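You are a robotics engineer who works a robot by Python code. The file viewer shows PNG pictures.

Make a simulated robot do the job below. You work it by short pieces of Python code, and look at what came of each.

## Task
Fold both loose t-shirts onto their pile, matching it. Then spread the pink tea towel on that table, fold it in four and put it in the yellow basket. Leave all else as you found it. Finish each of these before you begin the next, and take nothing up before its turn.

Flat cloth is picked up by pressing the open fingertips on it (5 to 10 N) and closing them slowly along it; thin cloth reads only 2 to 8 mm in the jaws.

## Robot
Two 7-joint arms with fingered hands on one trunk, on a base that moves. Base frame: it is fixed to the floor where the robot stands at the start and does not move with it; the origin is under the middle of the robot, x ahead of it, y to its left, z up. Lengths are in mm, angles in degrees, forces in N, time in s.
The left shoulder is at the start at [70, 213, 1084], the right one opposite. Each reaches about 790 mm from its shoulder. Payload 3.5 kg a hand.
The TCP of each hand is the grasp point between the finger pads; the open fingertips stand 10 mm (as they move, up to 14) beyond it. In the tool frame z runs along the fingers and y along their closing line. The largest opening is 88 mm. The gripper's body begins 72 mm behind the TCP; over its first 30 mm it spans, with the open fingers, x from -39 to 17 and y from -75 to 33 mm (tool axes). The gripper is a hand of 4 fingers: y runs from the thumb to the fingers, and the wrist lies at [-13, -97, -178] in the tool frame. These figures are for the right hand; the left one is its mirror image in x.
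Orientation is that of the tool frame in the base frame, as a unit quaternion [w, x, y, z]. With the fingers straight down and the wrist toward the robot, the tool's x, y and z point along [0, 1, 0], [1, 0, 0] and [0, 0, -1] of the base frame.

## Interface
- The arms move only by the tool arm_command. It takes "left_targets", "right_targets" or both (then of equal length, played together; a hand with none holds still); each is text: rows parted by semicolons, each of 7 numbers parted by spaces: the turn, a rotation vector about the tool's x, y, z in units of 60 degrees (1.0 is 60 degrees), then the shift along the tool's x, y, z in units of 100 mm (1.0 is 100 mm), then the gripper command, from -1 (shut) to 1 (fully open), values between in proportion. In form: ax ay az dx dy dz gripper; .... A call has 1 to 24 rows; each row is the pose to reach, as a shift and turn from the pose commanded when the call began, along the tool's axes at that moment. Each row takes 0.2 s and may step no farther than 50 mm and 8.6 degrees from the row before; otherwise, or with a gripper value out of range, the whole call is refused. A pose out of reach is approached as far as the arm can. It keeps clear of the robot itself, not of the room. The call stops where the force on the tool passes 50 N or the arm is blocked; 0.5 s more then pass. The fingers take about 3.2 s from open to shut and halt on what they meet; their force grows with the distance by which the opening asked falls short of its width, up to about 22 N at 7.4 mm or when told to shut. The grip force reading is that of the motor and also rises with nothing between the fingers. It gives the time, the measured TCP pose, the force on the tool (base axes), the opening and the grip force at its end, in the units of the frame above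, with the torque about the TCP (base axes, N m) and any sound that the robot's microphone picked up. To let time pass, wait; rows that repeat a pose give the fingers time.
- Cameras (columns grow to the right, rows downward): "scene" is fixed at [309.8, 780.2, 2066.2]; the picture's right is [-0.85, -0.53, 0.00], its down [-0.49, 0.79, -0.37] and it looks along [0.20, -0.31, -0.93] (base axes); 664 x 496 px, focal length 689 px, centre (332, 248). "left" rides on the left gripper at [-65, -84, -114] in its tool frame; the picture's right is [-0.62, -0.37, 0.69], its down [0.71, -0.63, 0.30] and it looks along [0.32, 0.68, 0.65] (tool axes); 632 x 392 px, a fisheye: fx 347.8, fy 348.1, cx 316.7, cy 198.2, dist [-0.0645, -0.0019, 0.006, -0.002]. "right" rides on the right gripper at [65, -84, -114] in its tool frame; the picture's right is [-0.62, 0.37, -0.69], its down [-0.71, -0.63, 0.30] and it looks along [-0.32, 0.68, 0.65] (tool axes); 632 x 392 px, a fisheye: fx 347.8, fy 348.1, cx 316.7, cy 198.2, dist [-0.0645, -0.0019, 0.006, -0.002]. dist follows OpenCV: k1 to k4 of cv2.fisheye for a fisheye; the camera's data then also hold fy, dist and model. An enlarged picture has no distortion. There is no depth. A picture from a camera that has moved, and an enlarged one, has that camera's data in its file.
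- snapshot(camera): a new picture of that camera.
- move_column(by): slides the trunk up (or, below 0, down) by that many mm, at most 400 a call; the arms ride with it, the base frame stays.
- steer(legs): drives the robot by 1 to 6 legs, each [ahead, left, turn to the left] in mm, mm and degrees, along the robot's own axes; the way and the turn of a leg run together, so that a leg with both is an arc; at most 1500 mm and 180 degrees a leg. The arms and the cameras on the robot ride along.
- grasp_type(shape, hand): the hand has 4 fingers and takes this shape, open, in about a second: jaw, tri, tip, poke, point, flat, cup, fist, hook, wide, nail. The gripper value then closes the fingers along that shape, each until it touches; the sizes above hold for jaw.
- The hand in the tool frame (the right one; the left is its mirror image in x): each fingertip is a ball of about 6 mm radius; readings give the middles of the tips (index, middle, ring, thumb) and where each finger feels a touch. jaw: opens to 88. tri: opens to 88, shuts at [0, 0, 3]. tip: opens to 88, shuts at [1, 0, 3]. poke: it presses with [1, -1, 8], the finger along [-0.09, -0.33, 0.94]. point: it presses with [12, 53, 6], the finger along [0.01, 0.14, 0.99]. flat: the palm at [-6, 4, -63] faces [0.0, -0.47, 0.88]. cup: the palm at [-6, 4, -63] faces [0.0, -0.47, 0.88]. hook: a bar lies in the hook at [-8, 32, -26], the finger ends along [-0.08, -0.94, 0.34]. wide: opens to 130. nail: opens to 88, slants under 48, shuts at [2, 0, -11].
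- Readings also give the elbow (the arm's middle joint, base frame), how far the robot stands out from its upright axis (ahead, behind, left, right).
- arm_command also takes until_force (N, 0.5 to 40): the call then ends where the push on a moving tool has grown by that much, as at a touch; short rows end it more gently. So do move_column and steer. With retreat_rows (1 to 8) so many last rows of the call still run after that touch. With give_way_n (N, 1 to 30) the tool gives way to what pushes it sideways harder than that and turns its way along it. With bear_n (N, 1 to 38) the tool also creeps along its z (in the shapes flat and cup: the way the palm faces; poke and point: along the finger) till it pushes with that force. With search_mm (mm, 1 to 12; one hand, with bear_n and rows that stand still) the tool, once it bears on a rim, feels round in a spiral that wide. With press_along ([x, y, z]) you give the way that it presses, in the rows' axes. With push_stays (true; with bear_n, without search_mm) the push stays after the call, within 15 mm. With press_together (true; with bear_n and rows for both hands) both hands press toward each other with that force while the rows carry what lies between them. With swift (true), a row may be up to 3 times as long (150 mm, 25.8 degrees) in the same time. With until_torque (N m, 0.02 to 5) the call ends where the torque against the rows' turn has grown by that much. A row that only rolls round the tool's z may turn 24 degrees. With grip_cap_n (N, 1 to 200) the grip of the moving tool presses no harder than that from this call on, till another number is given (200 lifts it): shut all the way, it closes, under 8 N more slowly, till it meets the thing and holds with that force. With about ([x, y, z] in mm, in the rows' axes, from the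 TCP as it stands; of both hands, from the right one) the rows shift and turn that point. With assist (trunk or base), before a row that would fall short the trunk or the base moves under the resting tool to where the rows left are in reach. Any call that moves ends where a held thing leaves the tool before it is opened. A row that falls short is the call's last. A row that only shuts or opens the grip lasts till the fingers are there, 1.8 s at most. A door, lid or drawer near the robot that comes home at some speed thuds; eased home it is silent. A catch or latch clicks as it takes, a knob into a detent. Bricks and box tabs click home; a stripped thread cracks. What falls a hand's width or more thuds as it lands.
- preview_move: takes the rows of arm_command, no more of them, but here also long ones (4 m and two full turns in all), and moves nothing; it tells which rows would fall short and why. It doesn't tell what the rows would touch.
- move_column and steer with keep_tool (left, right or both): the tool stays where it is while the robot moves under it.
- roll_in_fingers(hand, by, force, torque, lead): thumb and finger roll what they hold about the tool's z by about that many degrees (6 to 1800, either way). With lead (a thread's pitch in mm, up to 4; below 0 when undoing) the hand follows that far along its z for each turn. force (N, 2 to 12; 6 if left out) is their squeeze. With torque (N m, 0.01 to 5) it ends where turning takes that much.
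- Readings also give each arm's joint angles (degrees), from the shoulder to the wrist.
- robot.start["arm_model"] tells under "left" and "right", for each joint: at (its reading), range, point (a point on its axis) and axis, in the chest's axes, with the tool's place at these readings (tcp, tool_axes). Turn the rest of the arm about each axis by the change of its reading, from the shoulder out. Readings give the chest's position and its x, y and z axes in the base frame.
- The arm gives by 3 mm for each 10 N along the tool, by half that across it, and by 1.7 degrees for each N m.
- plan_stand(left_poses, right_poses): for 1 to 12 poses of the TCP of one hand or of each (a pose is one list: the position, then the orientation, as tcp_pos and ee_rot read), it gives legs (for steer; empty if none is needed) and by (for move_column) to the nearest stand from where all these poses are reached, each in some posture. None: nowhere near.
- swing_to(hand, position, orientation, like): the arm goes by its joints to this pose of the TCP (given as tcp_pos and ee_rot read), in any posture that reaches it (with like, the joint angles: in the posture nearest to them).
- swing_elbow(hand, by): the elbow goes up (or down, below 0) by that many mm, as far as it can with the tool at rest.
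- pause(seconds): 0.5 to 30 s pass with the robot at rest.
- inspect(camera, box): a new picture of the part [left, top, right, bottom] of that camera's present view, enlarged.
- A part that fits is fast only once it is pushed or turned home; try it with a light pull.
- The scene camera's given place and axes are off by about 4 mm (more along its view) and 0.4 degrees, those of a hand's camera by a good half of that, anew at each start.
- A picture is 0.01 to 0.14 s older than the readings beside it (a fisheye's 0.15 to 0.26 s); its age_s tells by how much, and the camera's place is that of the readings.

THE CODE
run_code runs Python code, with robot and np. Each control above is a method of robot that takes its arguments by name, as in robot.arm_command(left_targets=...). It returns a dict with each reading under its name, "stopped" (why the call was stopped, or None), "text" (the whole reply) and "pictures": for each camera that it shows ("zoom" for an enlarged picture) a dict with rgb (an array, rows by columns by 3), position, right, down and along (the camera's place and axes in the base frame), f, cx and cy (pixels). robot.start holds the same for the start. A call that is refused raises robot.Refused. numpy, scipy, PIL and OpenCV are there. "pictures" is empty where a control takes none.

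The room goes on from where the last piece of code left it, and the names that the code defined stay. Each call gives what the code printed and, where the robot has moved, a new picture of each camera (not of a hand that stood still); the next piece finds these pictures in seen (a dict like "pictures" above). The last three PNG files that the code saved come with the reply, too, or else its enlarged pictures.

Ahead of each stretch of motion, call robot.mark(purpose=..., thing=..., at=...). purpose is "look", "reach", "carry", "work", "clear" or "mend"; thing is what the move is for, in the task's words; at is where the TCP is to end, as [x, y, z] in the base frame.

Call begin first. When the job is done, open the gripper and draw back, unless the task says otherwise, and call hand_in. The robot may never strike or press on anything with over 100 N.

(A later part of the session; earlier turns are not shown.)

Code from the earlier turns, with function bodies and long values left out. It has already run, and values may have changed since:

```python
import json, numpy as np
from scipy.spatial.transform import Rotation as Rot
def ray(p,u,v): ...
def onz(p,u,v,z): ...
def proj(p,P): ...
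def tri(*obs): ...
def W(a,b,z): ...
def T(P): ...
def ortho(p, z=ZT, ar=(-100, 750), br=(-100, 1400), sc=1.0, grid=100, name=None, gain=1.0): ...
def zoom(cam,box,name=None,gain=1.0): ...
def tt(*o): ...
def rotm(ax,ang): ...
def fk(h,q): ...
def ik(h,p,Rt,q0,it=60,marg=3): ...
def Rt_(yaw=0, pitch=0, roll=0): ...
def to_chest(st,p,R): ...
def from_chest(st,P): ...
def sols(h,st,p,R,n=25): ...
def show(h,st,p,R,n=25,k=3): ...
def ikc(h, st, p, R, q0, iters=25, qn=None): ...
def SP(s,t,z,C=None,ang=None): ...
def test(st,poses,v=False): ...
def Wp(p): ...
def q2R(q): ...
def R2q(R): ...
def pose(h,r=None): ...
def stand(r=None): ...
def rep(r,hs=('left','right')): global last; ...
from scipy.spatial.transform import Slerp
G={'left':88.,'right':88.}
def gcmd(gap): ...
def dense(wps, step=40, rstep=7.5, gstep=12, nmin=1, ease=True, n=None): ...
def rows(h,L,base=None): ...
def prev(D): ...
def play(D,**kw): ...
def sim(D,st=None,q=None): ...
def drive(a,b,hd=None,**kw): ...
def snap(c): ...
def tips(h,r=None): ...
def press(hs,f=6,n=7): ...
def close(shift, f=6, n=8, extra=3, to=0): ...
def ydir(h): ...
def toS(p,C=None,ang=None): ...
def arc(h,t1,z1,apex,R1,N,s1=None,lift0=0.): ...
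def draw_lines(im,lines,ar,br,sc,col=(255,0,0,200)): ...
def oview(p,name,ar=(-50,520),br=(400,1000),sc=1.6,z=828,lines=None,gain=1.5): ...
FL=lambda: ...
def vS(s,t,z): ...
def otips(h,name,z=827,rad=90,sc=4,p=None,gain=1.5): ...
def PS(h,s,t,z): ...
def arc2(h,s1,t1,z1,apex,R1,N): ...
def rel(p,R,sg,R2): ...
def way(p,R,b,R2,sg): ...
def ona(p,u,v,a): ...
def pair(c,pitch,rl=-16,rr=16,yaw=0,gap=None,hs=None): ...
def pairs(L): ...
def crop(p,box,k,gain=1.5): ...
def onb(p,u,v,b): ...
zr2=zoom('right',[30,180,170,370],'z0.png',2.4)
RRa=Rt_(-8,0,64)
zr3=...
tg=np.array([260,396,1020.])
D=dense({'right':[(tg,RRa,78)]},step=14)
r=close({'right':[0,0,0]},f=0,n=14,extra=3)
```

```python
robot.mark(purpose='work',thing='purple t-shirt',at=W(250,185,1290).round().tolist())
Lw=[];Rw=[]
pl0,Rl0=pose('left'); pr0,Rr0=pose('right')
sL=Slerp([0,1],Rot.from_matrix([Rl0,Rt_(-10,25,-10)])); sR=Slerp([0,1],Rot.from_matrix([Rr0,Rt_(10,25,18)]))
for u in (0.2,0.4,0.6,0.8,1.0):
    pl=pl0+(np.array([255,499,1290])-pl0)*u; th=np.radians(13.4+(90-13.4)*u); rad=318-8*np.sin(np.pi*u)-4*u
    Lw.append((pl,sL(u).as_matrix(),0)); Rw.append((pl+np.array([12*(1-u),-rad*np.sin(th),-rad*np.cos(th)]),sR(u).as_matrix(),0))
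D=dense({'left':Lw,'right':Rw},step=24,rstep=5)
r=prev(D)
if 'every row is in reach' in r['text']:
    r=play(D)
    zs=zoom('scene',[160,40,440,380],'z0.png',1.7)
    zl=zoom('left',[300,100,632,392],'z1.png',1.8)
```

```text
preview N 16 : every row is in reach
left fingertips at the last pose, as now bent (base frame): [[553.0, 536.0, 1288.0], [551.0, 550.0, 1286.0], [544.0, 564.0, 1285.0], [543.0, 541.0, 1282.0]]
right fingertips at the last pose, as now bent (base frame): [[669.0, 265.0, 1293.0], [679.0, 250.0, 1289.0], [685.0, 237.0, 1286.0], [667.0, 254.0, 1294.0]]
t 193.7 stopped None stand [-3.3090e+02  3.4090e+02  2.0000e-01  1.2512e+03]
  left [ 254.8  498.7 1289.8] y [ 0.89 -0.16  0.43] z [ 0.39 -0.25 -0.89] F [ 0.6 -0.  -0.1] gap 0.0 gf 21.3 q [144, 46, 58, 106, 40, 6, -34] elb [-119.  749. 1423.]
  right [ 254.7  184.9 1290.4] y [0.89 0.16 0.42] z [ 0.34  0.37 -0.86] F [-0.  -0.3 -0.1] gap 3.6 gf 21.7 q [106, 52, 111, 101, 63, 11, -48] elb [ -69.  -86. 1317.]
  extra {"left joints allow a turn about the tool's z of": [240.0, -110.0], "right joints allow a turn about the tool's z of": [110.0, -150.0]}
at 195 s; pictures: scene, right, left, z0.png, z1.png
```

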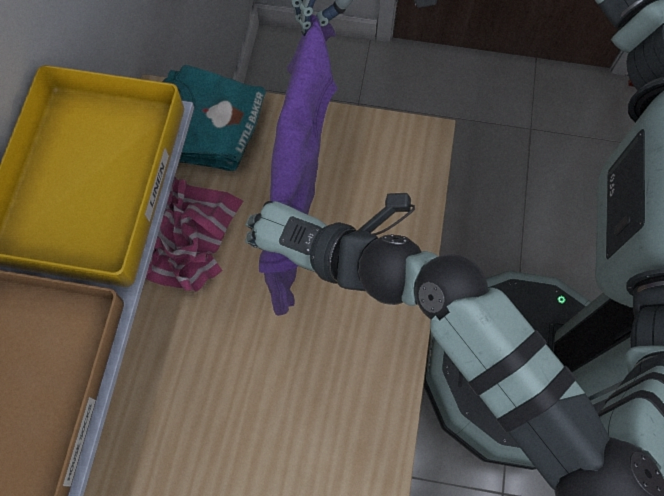

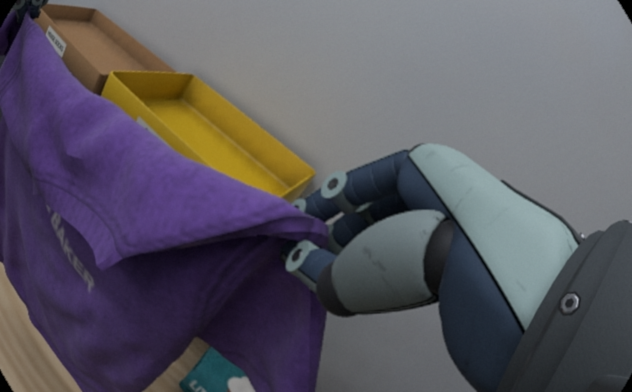

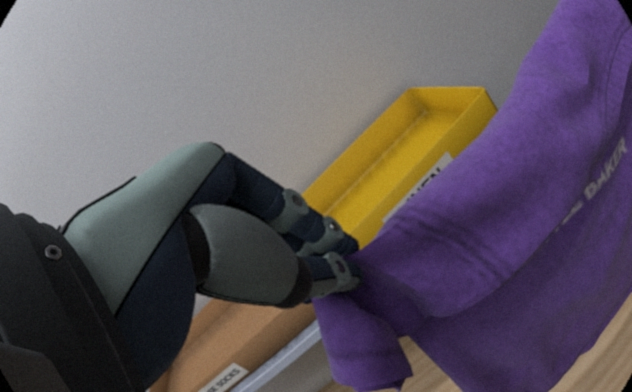

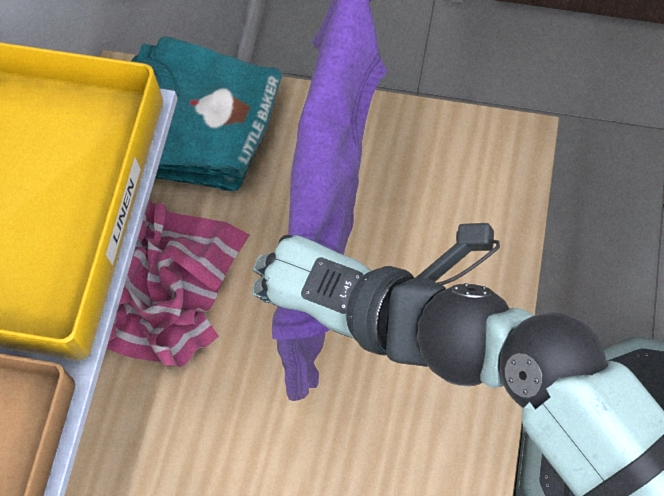

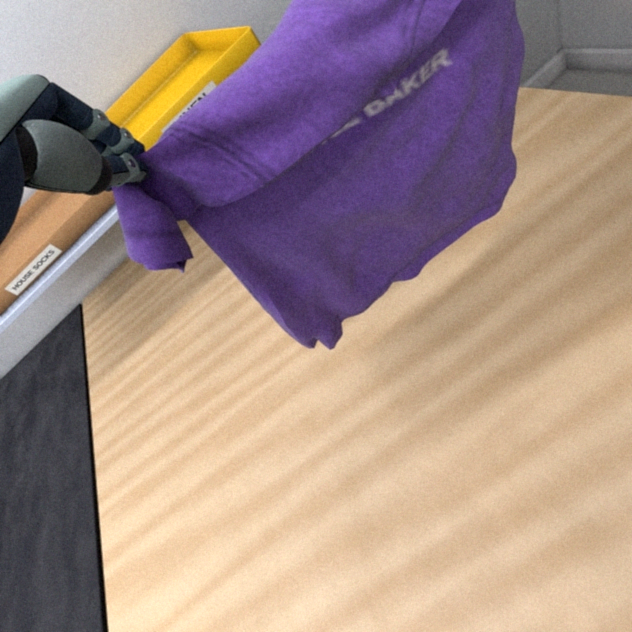

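```python
P12=dict(seen)
robot.mark(purpose='carry',thing='purple t-shirt',at=W(30,530,850).round().tolist())
r=drive(-290,680,0)
zl=zoom('left',[300,100,632,392],'z1.png',1.8)
zr=zoom('right',[0,100,332,392],'z0.png',1.8)
```

```text
t 197.4 stopped None stand [-2.9490e+02  6.7260e+02  1.0000e-01  1.2512e+03]
  left [ 295.5  824.8 1290.3] y [ 0.89 -0.16  0.43] z [ 0.38 -0.25 -0.89] F [0.4 0.3 0.1] gap 0.0 gf 22.3 q [144, 46, 58, 106, 40, 5, -34] elb [ -78. 1079. 1423.]
  right [ 294.8  510.5 1289.7] y [0.89 0.15 0.42] z [ 0.34  0.37 -0.86] F [-0.  -0.9 -0.3] gap 3.6 gf 22.1 q [106, 52, 111, 101, 63, 11, -48] elb [ -29.  243. 1317.]
at 198 s; pictures: scene, right, left, z1.png, z0.png
```

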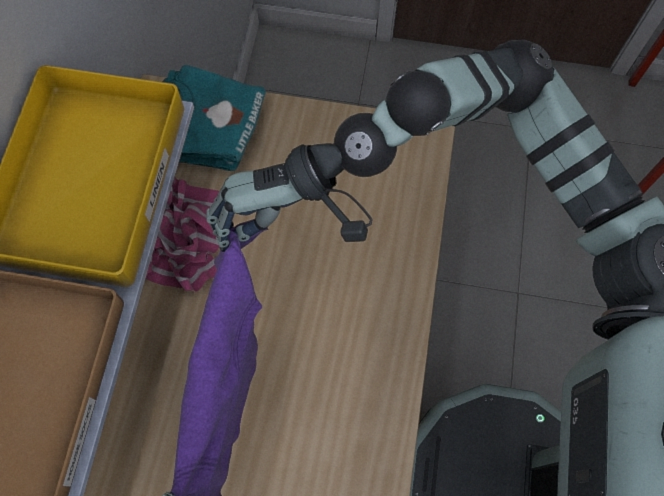

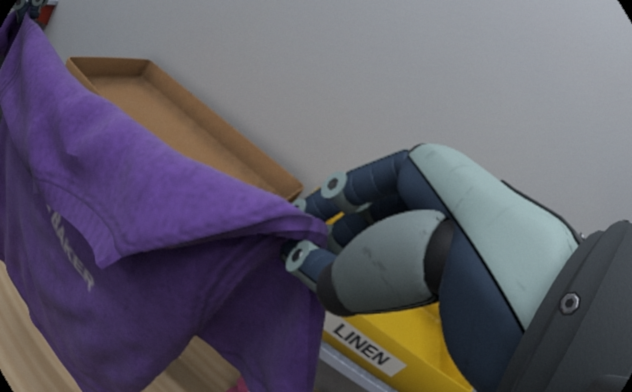

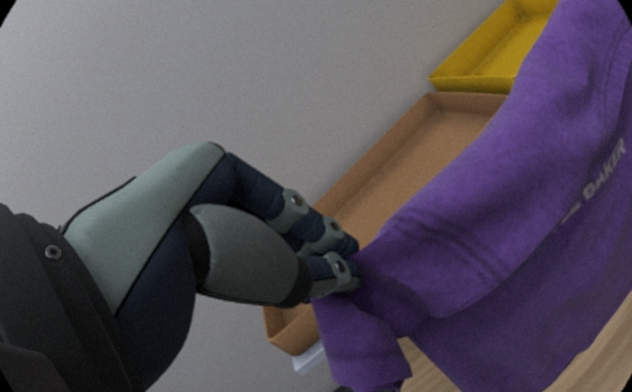

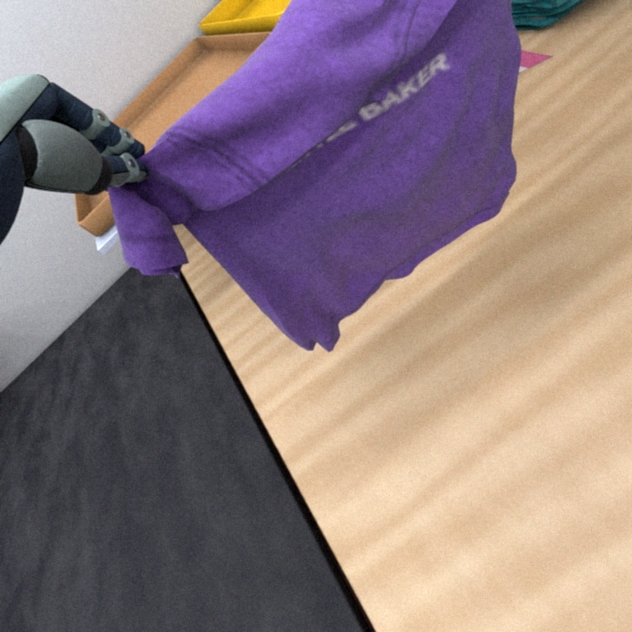

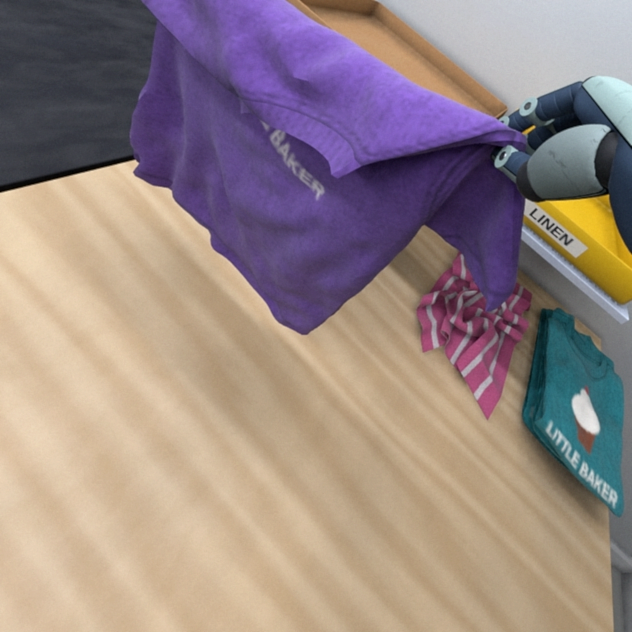

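```python
print('hem R',tt((zr,305,334),(zl,516,175)))
print('hem L',tt((zr,135,172),(zl,330,349)))
print('hem mid',tt((zr,213,247),(zl,408,276)))
print('neck R',tt((zr,336,177),(seen['scene'],262,306)))
print('R',tt((zr,320,192),(zl,441,60)))
print('armpit R',ona(zr,425,224,295),'armpit L',ona(zl,188,225,295))
print([ona(zr,305,334,a) for a in (280,300,320)],[ona(zl,315,350,a) for a in (280,300,320)])
```

```text
hem R (array([293., 558., 944.]), [1.6, 1.6])
hem L (array([286., 832., 961.]), [0.1, 0.1])
hem mid (array([295., 713., 934.]), [1.0, 1.0])
neck R (array([ 253.,  579., 1238.]), [1.1, 1.1])
R (array([ 288.,  610., 1163.]), [3.4, 3.4])
armpit R [ 295.  527. 1201.] armpit L [ 295.  834. 1216.]
[array([280., 554., 980.]), array([300., 561., 913.]), array([320., 567., 847.])] [array([280., 841., 999.]), array([300., 847., 937.]), array([320., 852., 875.])]
at 198 s; pictures: none, as the robot has not moved
```

```python
def two(a,z,pitch,da=10,c=672,half=158,dz=0,gap=0,yw=10,rl=-10,rr=18):
    return {'left':(np.array([a+da,c+half,z-dz]),Rt_(-yw,pitch,rl),gap),'right':(np.array([a-da,c-half,z+dz]),Rt_(yw,pitch,rr),gap)}
Wl=[two(375,1235,30,0,dz=6),two(398,1182,32,0,dz=9),two(372,1152,28,2,dz=9),two(260,1048,15,6,dz=4),two(140,935,2,9),two(70,875,-8,10,rr=12),two(45,850,-10,10,rl=-8,rr=10)]
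D=dense(pairs(Wl),step=26,rstep=5)
r=prev(D)
robot.mark(purpose='work',thing='purple t-shirt',at=W(35,514,850).round().tolist())
if 'every row is in reach' in r['text']:
    r=play(D)
    oview(snap('scene'),'o1.png',br=(380,880),ar=(-100,520),z=830,sc=1.6)
```

```text
preview N 26 : every row is in reach
left fingertips at the last pose, as now bent (base frame): [[241.0, 768.0, 846.0], [236.0, 782.0, 844.0], [230.0, 796.0, 846.0], [228.0, 773.0, 847.0]]
right fingertips at the last pose, as now bent (base frame): [[340.0, 487.0, 846.0], [350.0, 471.0, 845.0], [354.0, 457.0, 845.0], [341.0, 478.0, 852.0]]
t 202.8 stopped None stand [-2.9480e+02  6.7300e+02  1.0000e-01  1.2539e+03]
  left [ 288.4  831.9 1063.5] y [ 0.94 -0.17  0.3 ] z [ 0.26 -0.22 -0.94] F [-0.1  0.4 -0.4] gap 0.0 gf 22.4 q [120, 47, 47, 112, 20, 25, -44] elb [ -23. 1087. 1343.]
  right [ 277.   515.7 1074.3] y [0.94 0.16 0.3 ] z [ 0.23  0.35 -0.91] F [ 0.  -0.8 -0.2] gap 3.6 gf 21.9 q [81, 60, 100, 112, 38, 23, -58] elb [ -49.  219. 1231.]
  extra {"left joints allow a turn about the tool's z of": [210.0, -240.0], "right joints allow a turn about the tool's z of": [240.0, -220.0]}
t 206.7 stopped None stand [-2.9480e+02  6.7300e+02  1.0000e-01  1.2513e+03]
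  left [ 54.8 830.3 850.4] y [ 0.97 -0.17 -0.17] z [-0.19 -0.11 -0.98] F [-0.  -0.1  0.3] gap 0.0 gf 22.8 q [97, 43, 35, 130, 20, 45, -38] elb [   6. 1076. 1254.]
  right [ 35.1 513.4 850.4] y [ 0.97  0.17 -0.17] z [-0.2   0.14 -0.97] F [ 0.3 -0.  -0.1] gap 2.2 gf 22.0 q [58, 62, 83, 132, 37, 48, -54] elb [ -86.  212. 1163.]
  extra {"left joints allow a turn about the tool's z of": [190.0, 0.0], "right joints allow a turn about the tool's z of": [0.0, -190.0]}
at 207 s; pictures: scene, right, left, o1.png
```

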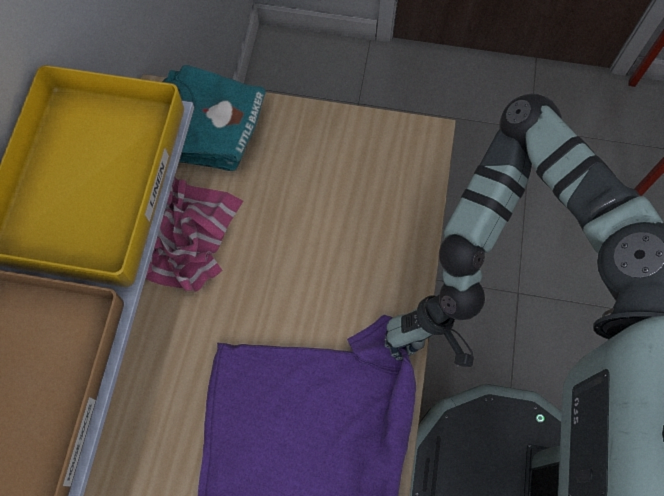

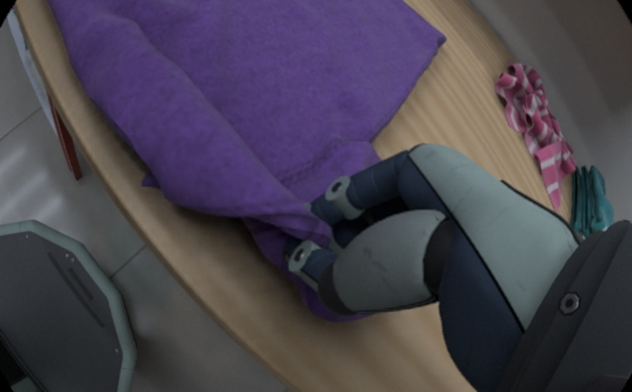

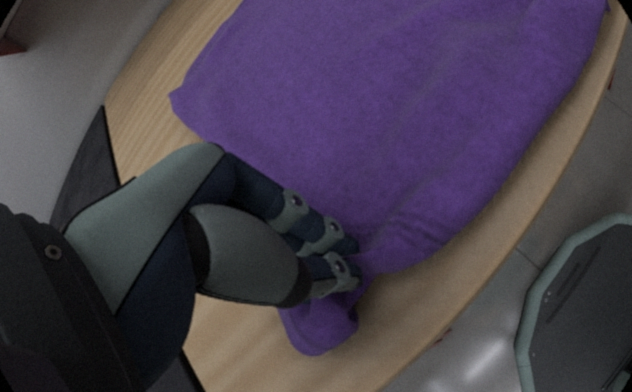

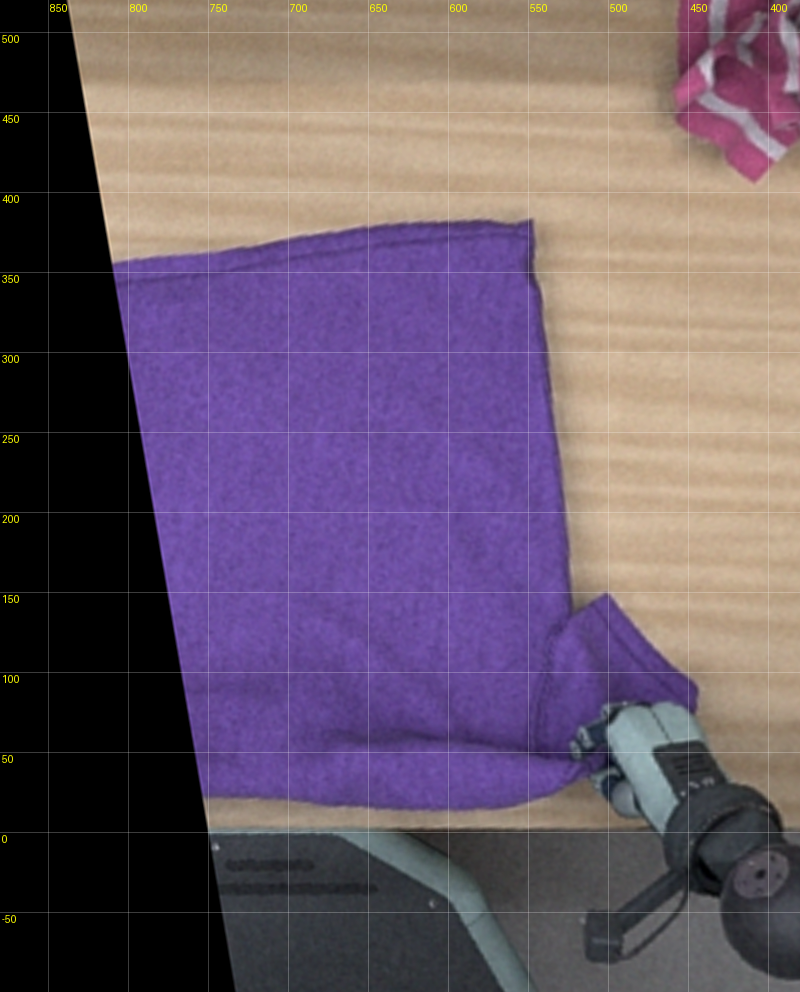

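```python
robot.mark(purpose='work',thing='purple t-shirt',at=W(-5,516,900).round().tolist())
D=dense(pairs([two(40,880,-12,12,half=156,rl=-8,rr=10),two(12,905,-20,14,half=153,rl=-8,rr=10)]),step=14,rstep=4)
r=prev(D)
if 'every row is in reach' in r['text']:
    r=play(D)
```

```text
preview N 6 : every row is in reach
left fingertips at the last pose, as now bent (base frame): [[216.0, 751.0, 900.0], [211.0, 764.0, 898.0], [206.0, 779.0, 901.0], [204.0, 755.0, 903.0]]
right fingertips at the last pose, as now bent (base frame): [[306.0, 474.0, 897.0], [312.0, 459.0, 897.0], [316.0, 445.0, 900.0], [306.0, 467.0, 905.0]]
t 209.1 stopped None stand [-2.9480e+02  6.7300e+02  1.0000e-01  1.2516e+03]
  left [ 27.1 824.5 903.6] y [ 0.92 -0.17 -0.34] z [-0.36 -0.08 -0.93] F [-0.2 -0.1  0.3] gap 0.0 gf 22.2 q [110, 39, 39, 137, 39, 30, -16] elb [  14. 1057. 1311.]
  right [ -1.9 518.6 904.6] y [ 0.92  0.16 -0.34] z [-0.36  0.11 -0.93] F [ 0.3 -0.  -0.5] gap 2.2 gf 21.6 q [74, 56, 84, 142, 70, 35, -16] elb [ -39.  233. 1196.]
  extra {"left joints allow a turn about the tool's z of": [190.0, -220.0], "right joints allow a turn about the tool's z of": [0.0, -130.0]}
at 209 s; pictures: scene, right, left
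```

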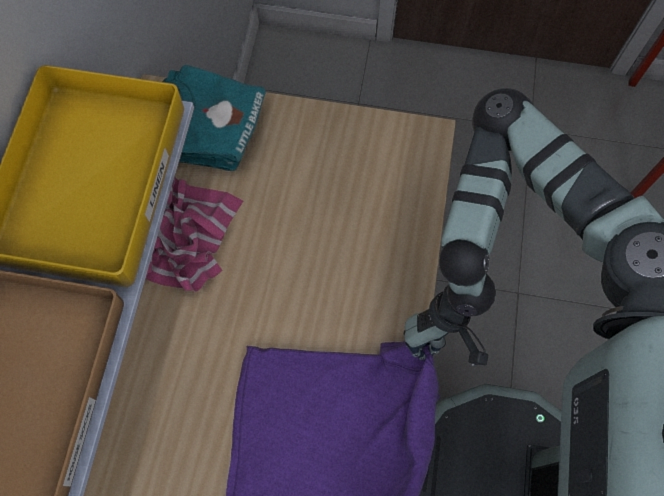

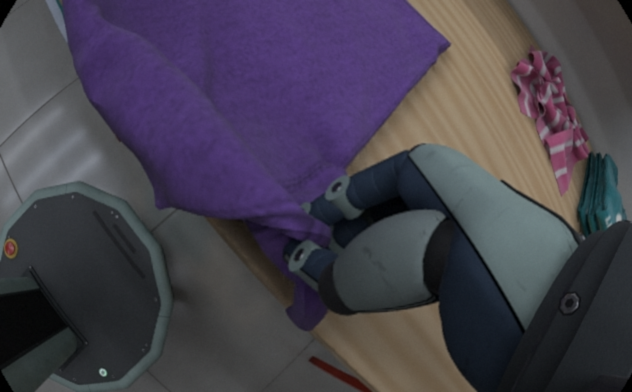

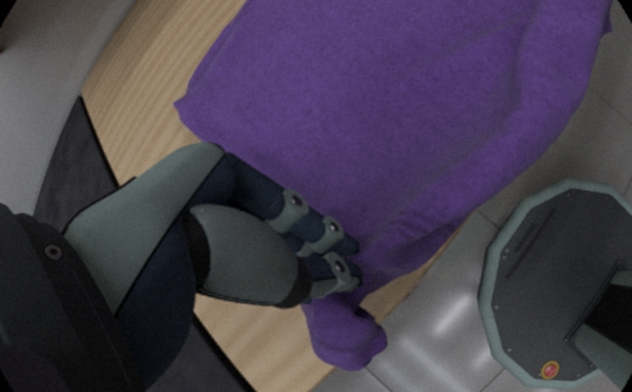

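```python
sr,sl,ss=snap('right'),snap('left'),snap('scene')
print(pose('left')[0].round(),pose('right')[0].round(),G)
print('neck R',tt((sr,157,208),(sl,612,30)))
zr=zoom('right',[20,20,330,330],'z0.png',1.8)
zl=zoom('left',[300,60,632,392],'z1.png',1.8)
oview(ss,'o1.png',br=(380,880),ar=(-100,420),z=830,sc=1.6)
```

```text
[ 27. 825. 904.] [ -2. 519. 905.] {'left': 0.0, 'right': 0.0}
neck R (array([-29., 583., 849.]), [2.4, 2.4])
at 209 s; pictures: z0.png, z1.png, o1.png
```

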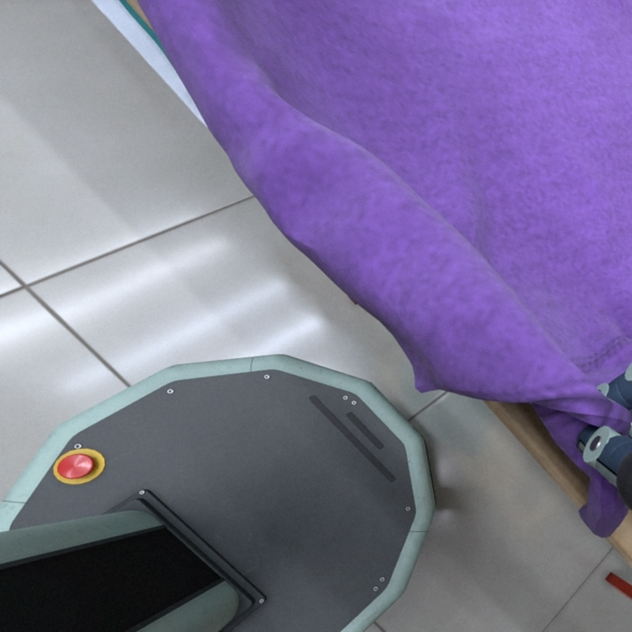

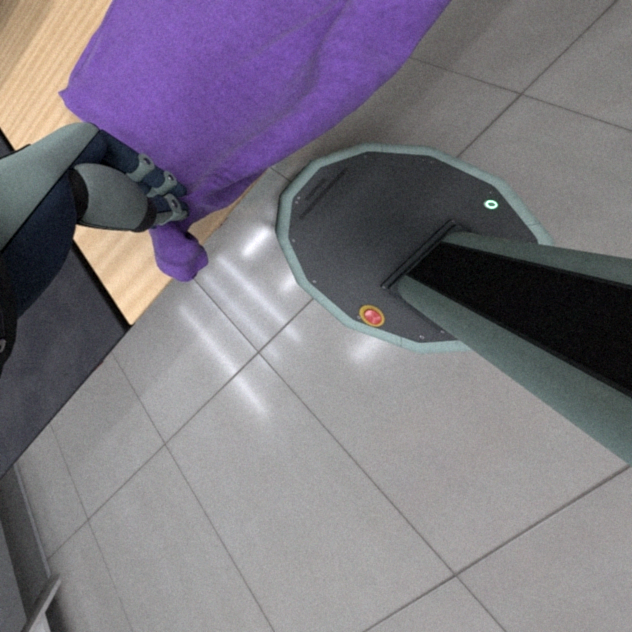

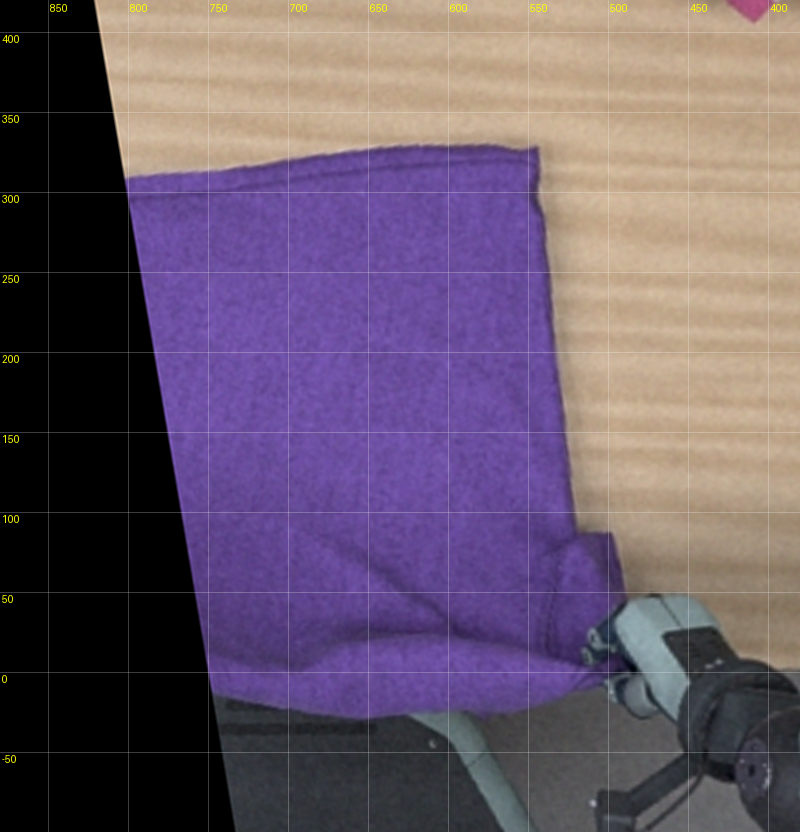

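```python
Wl=[two(-4,895,-24,6,half=152,rl=-8,rr=10),two(-6,858,-22,6,half=152,rl=-8,rr=10)]
D=dense(pairs(Wl),step=12,rstep=4)
r=prev(D)
if 'every row is in reach' in r['text']:
    r=play(D)
    zr=zoom('right',[20,20,330,330],'z0.png',1.8)
    zl=zoom('left',[300,60,632,392],'z1.png',1.8)
```

```text
preview N 6 : every row is in reach
left fingertips at the last pose, as now bent (base frame): [[191.0, 740.0, 854.0], [186.0, 753.0, 853.0], [181.0, 768.0, 856.0], [179.0, 744.0, 857.0]]
right fingertips at the last pose, as now bent (base frame): [[296.0, 472.0, 850.0], [302.0, 456.0, 851.0], [306.0, 442.0, 853.0], [297.0, 465.0, 858.0]]
t 211.1 stopped None stand [-2.9480e+02  6.7300e+02  1.0000e-01  1.2511e+03]
  left [-2.000e-01  8.246e+02  8.579e+02] y [ 0.91 -0.16 -0.38] z [-0.39 -0.07 -0.92] F [-0.1 -0.1  0.2] gap 0.0 gf 22.3 q [100, 37, 36, 134, 34, 37, -19] elb [  24. 1049. 1271.]
  right [-12.  519.6 858. ] y [ 0.91  0.16 -0.38] z [-0.39  0.11 -0.91] F [ 0.   0.  -0.5] gap 2.2 gf 22.0 q [65, 56, 82, 135, 61, 41, -28] elb [ -51.  232. 1166.]
  extra {"left joints allow a turn about the tool's z of": [190.0, -220.0], "right joints allow a turn about the tool's z of": [0.0, -190.0]}
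at 211 s; pictures: scene, right, left, z0.png, z1.png
```

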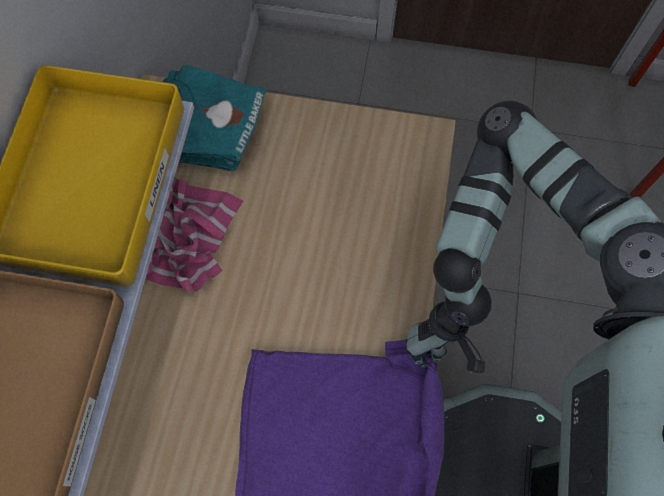

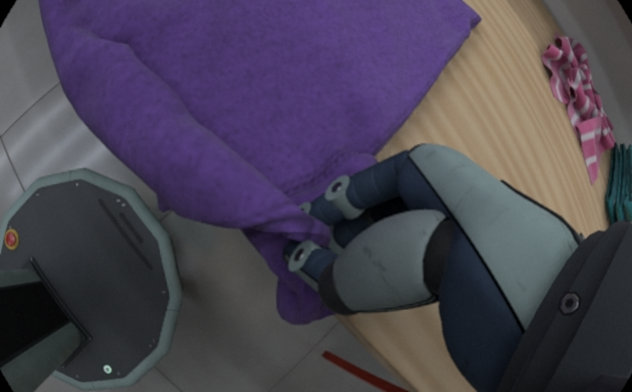

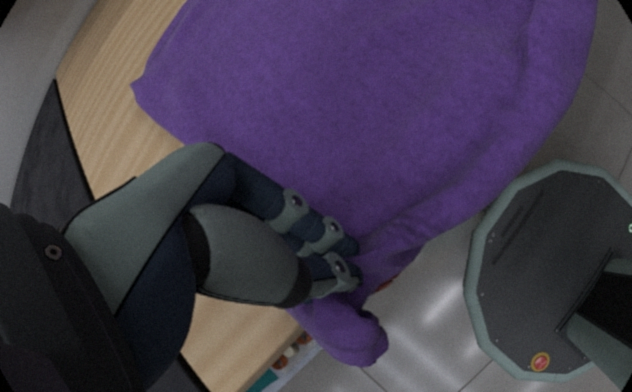

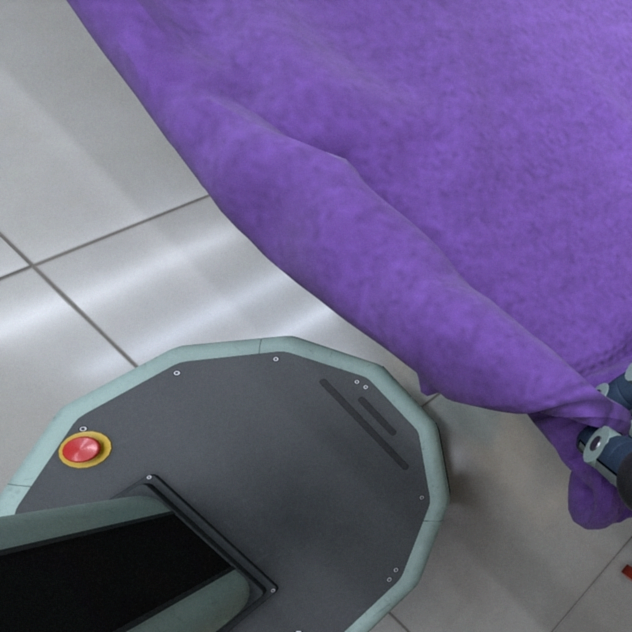

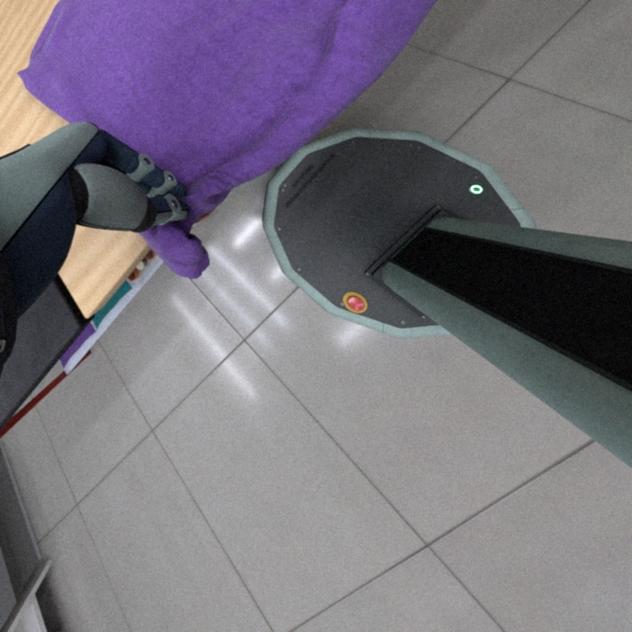

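```python
Wl=[two(10,846,-18,8,half=153,rl=-8,rr=10),two(48,843,-12,12,half=155,rl=-8,rr=10)]
D=dense(pairs(Wl),step=9,rstep=4)
r=play(D)
oview(snap('scene'),'o1.png',br=(380,880),ar=(-100,420),z=830,sc=1.6)
```

```text
t 213.4 stopped None stand [-2.9480e+02  6.7300e+02  1.0000e-01  1.2501e+03]
  left [ 59.5 826.9 843.3] y [ 0.96 -0.17 -0.21] z [-0.23 -0.1  -0.97] F [-0.5 -0.4  0.5] gap 0.0 gf 22.0 q [96, 41, 36, 127, 23, 41, -35] elb [  13. 1067. 1253.]
  right [ 36.1 517.3 843.7] y [ 0.97  0.16 -0.2 ] z [-0.23  0.14 -0.96] F [ 0.   0.  -0.1] gap 2.0 gf 21.6 q [60, 60, 82, 130, 41, 47, -50] elb [ -74.  219. 1160.]
  extra {"left joints allow a turn about the tool's z of": [190.0, -10.0], "right joints allow a turn about the tool's z of": [0.0, -190.0]}
at 214 s; pictures: scene, right, left, o1.png
```

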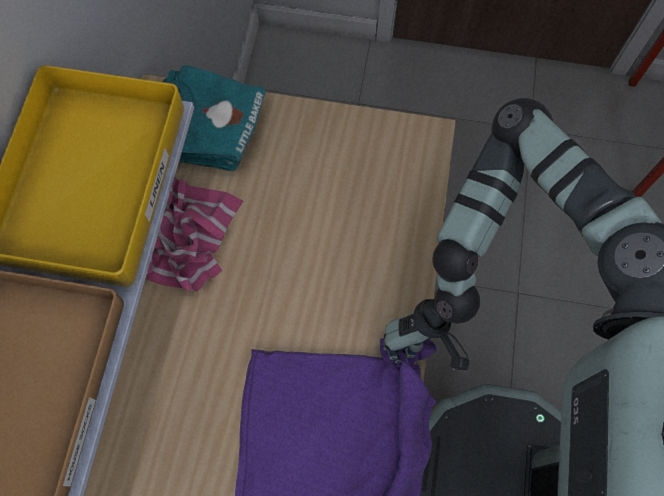

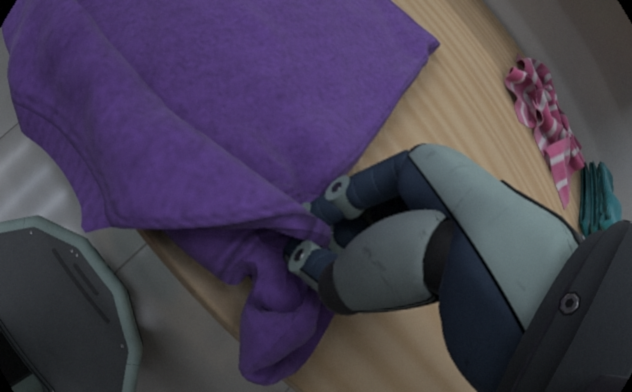

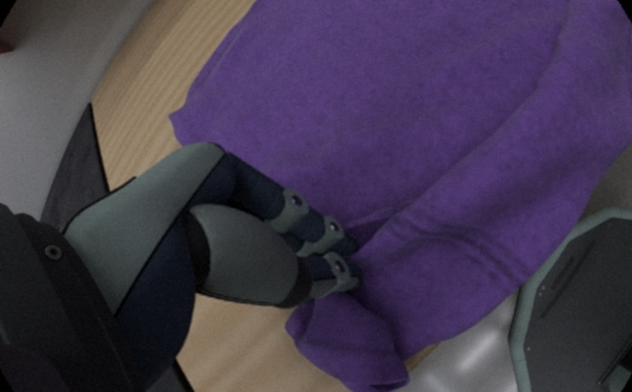

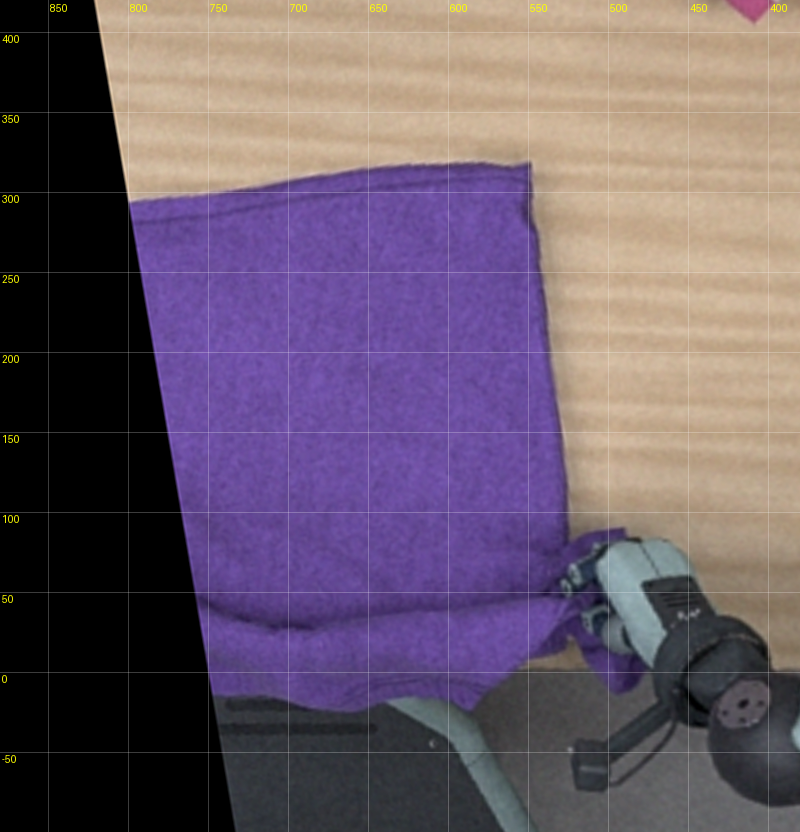

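```python
print('hem L',T(onz(seen['left'],171,117,828)).round(),'hem R',T(onz(seen['right'],438,44,826)).round())
pR,R_R=pose('right'); pL,R_L=pose('left')
robot.mark(purpose='clear',thing='purple t-shirt',at=Wp(pR+[0,-10,70]).round().tolist())
D=dense({'left':[(pL+[0,2,2],R_L,20),(pL+[0,6,14],R_L,44),(pL+[5,10,70],Rt_(-10,-4,-8),44),(np.array([170,830,935]),Rt_(-10,2,-8),34)],
         'right':[(pR+[0,-2,2],R_R,20),(pR+[0,-6,14],R_R,44),(pR+[8,-8,70],Rt_(10,-4,8),44),(np.array([180,545,935]),Rt_(10,2,8),34)]},step=26,gstep=5.5)
r=prev(D)
if 'every row is in reach' in r['text']:
    r=play(D)
    oview(snap('scene'),'o1.png',br=(380,880),ar=(-100,420),z=830,sc=1.6)
```

```text
hem L [285. 854. 828.] hem R [322. 555. 826.]
preview N 18 : every row is in reach
left fingertips at the last pose, as now bent (base frame): [[347.0, 811.0, 932.0], [343.0, 824.0, 930.0], [337.0, 838.0, 932.0], [335.0, 815.0, 931.0]]
right fingertips at the last pose, as now bent (base frame): [[466.0, 569.0, 931.0], [472.0, 554.0, 930.0], [475.0, 539.0, 931.0], [464.0, 561.0, 937.0]]
t 219.7 stopped None stand [-2.9480e+02  6.7300e+02  1.0000e-01  1.2502e+03]
  left [169.7 830.1 934.9] y [ 0.98 -0.17  0.03] z [ 0.01 -0.14 -0.99] F [-0.1  0.3  0.1] gap 34.7 gf 0.0 q [110, 45, 40, 124, 23, 35, -39] elb [  -7. 1083. 1305.]
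  right [179.8 545.9 934.7] y [0.98 0.18 0.03] z [ 0.01  0.14 -0.99] F [ 0.2 -0.5 -0.4] gap 34.3 gf 0.1 q [73, 51, 92, 120, 51, 41, -46] elb [ -21.  250. 1189.]
  extra {"left joints allow a turn about the tool's z of": [200.0, -240.0], "right joints allow a turn about the tool's z of": [240.0, -200.0]}
at 220 s; pictures: scene, right, left, o1.png
```

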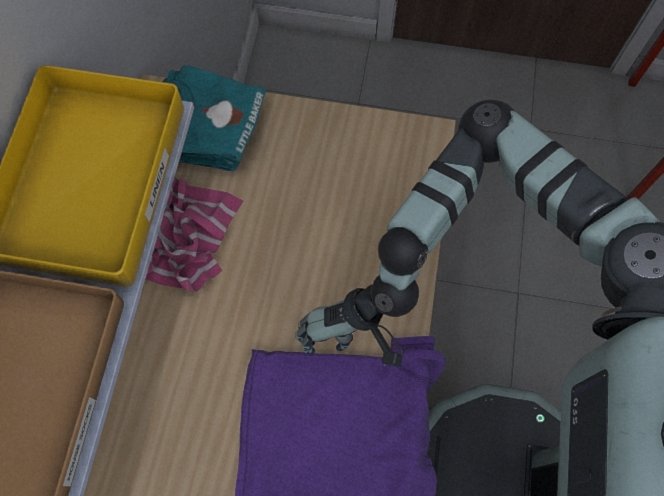

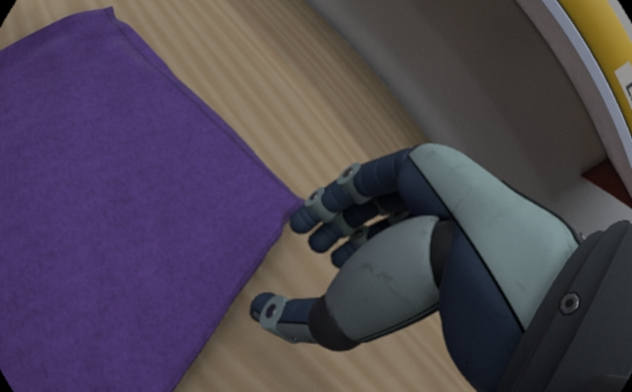

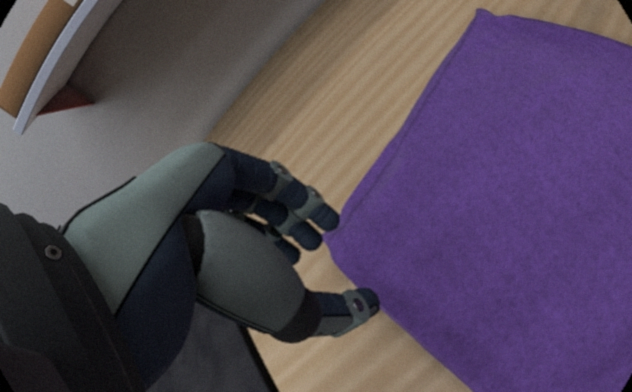

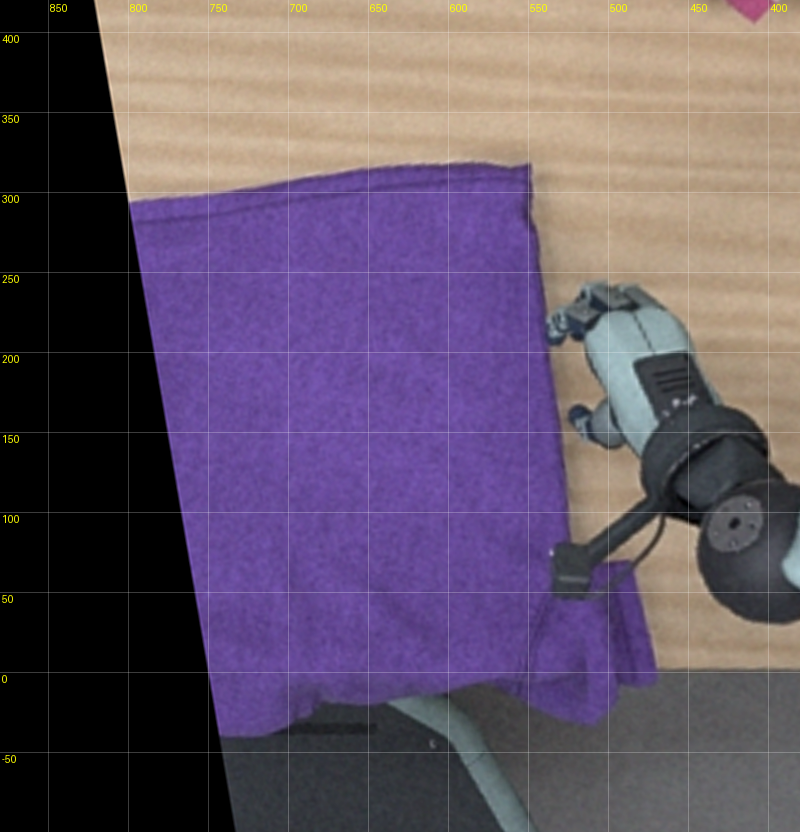

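```python
print('hem L',tt((seen['right'],111,8),(seen['left'],325,238)))
print('hem R',T(onz(seen['left'],479,10,828)).round())
robot.mark(purpose='reach',thing='purple t-shirt',at=W(275,580,836).round().tolist())
r=drive(-225,690,0)
r=rep(robot.move_column(by=-60))
RR=Rt_(8,2,8); RL=Rt_(0,2,-8)
D=dense({'right':[(np.array([278,584,846]),RR,30)],'left':[(np.array([246,822,846]),RL,30)]},step=16)
r=play(D)
otips('right','o1.png',z=826); otips('left','o2.png',z=828);
```

```text
hem L (array([285., 853., 822.]), [2.7, 2.7])
hem R [319. 552. 828.]
t 221.9 stopped None stand [-2.2260e+02  6.9200e+02 -1.0000e-01  1.2503e+03]
  left [239.5 847.7 934.9] y [ 0.98 -0.17  0.03] z [ 0.01 -0.15 -0.99] F [ 0.4 -0.3  0.4] gap 34.9 gf 0.1 q [110, 46, 40, 124, 23, 35, -39] elb [  62. 1100. 1305.]
  right [249.1 563.6 934.4] y [0.98 0.18 0.03] z [ 0.01  0.14 -0.99] F [-0.1 -0.2 -0.1] gap 34.3 gf 0.1 q [73, 51, 92, 120, 51, 41, -46] elb [  48.  267. 1189.]
t 223.2 stopped None stand [-2.2280e+02  6.9190e+02 -1.0000e-01  1.1918e+03]
  left [239.  847.  875.6] y [ 0.98 -0.17  0.03] z [ 0.01 -0.15 -0.99] F [0.1 0.1 0.2] gap 34.9 gf 0.2 q [110, 45, 40, 124, 22, 35, -39] elb [  62. 1099. 1246.]
  right [248.6 562.5 875.4] y [0.98 0.18 0.03] z [ 0.01  0.15 -0.99] F [-0.1 -0.1  0. ] gap 34.3 gf 0.2 q [72, 51, 92, 120, 50, 41, -47] elb [  47.  266. 1130.]
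t 224.8 stopped None stand [-2.2280e+02  6.9190e+02 -1.0000e-01  1.1919e+03]
  right [277.8 584.5 845. ] y [0.99 0.14 0.04] z [ 0.02  0.14 -0.99] F [ 0.1 -0.1 -0.1] gap 30.9 gf 0.0 q [70, 43, 90, 110, 45, 44, -50] elb [  68.  295. 1113.]
  left [246.3 823.8 845.8] y [ 1.   -0.    0.04] z [ 0.04 -0.14 -0.99] F [0.1 0.1 0. ] gap 31.1 gf 0.0 q [103, 34, 44, 120, 30, 45, -19] elb [ 100. 1052. 1229.]
  extra {"left joints allow a turn about the tool's z of": [210.0, -230.0], "right joints allow a turn about the tool's z of": [230.0, -210.0]}
at 225 s; pictures: scene, right, left, o1.png, o2.png
```

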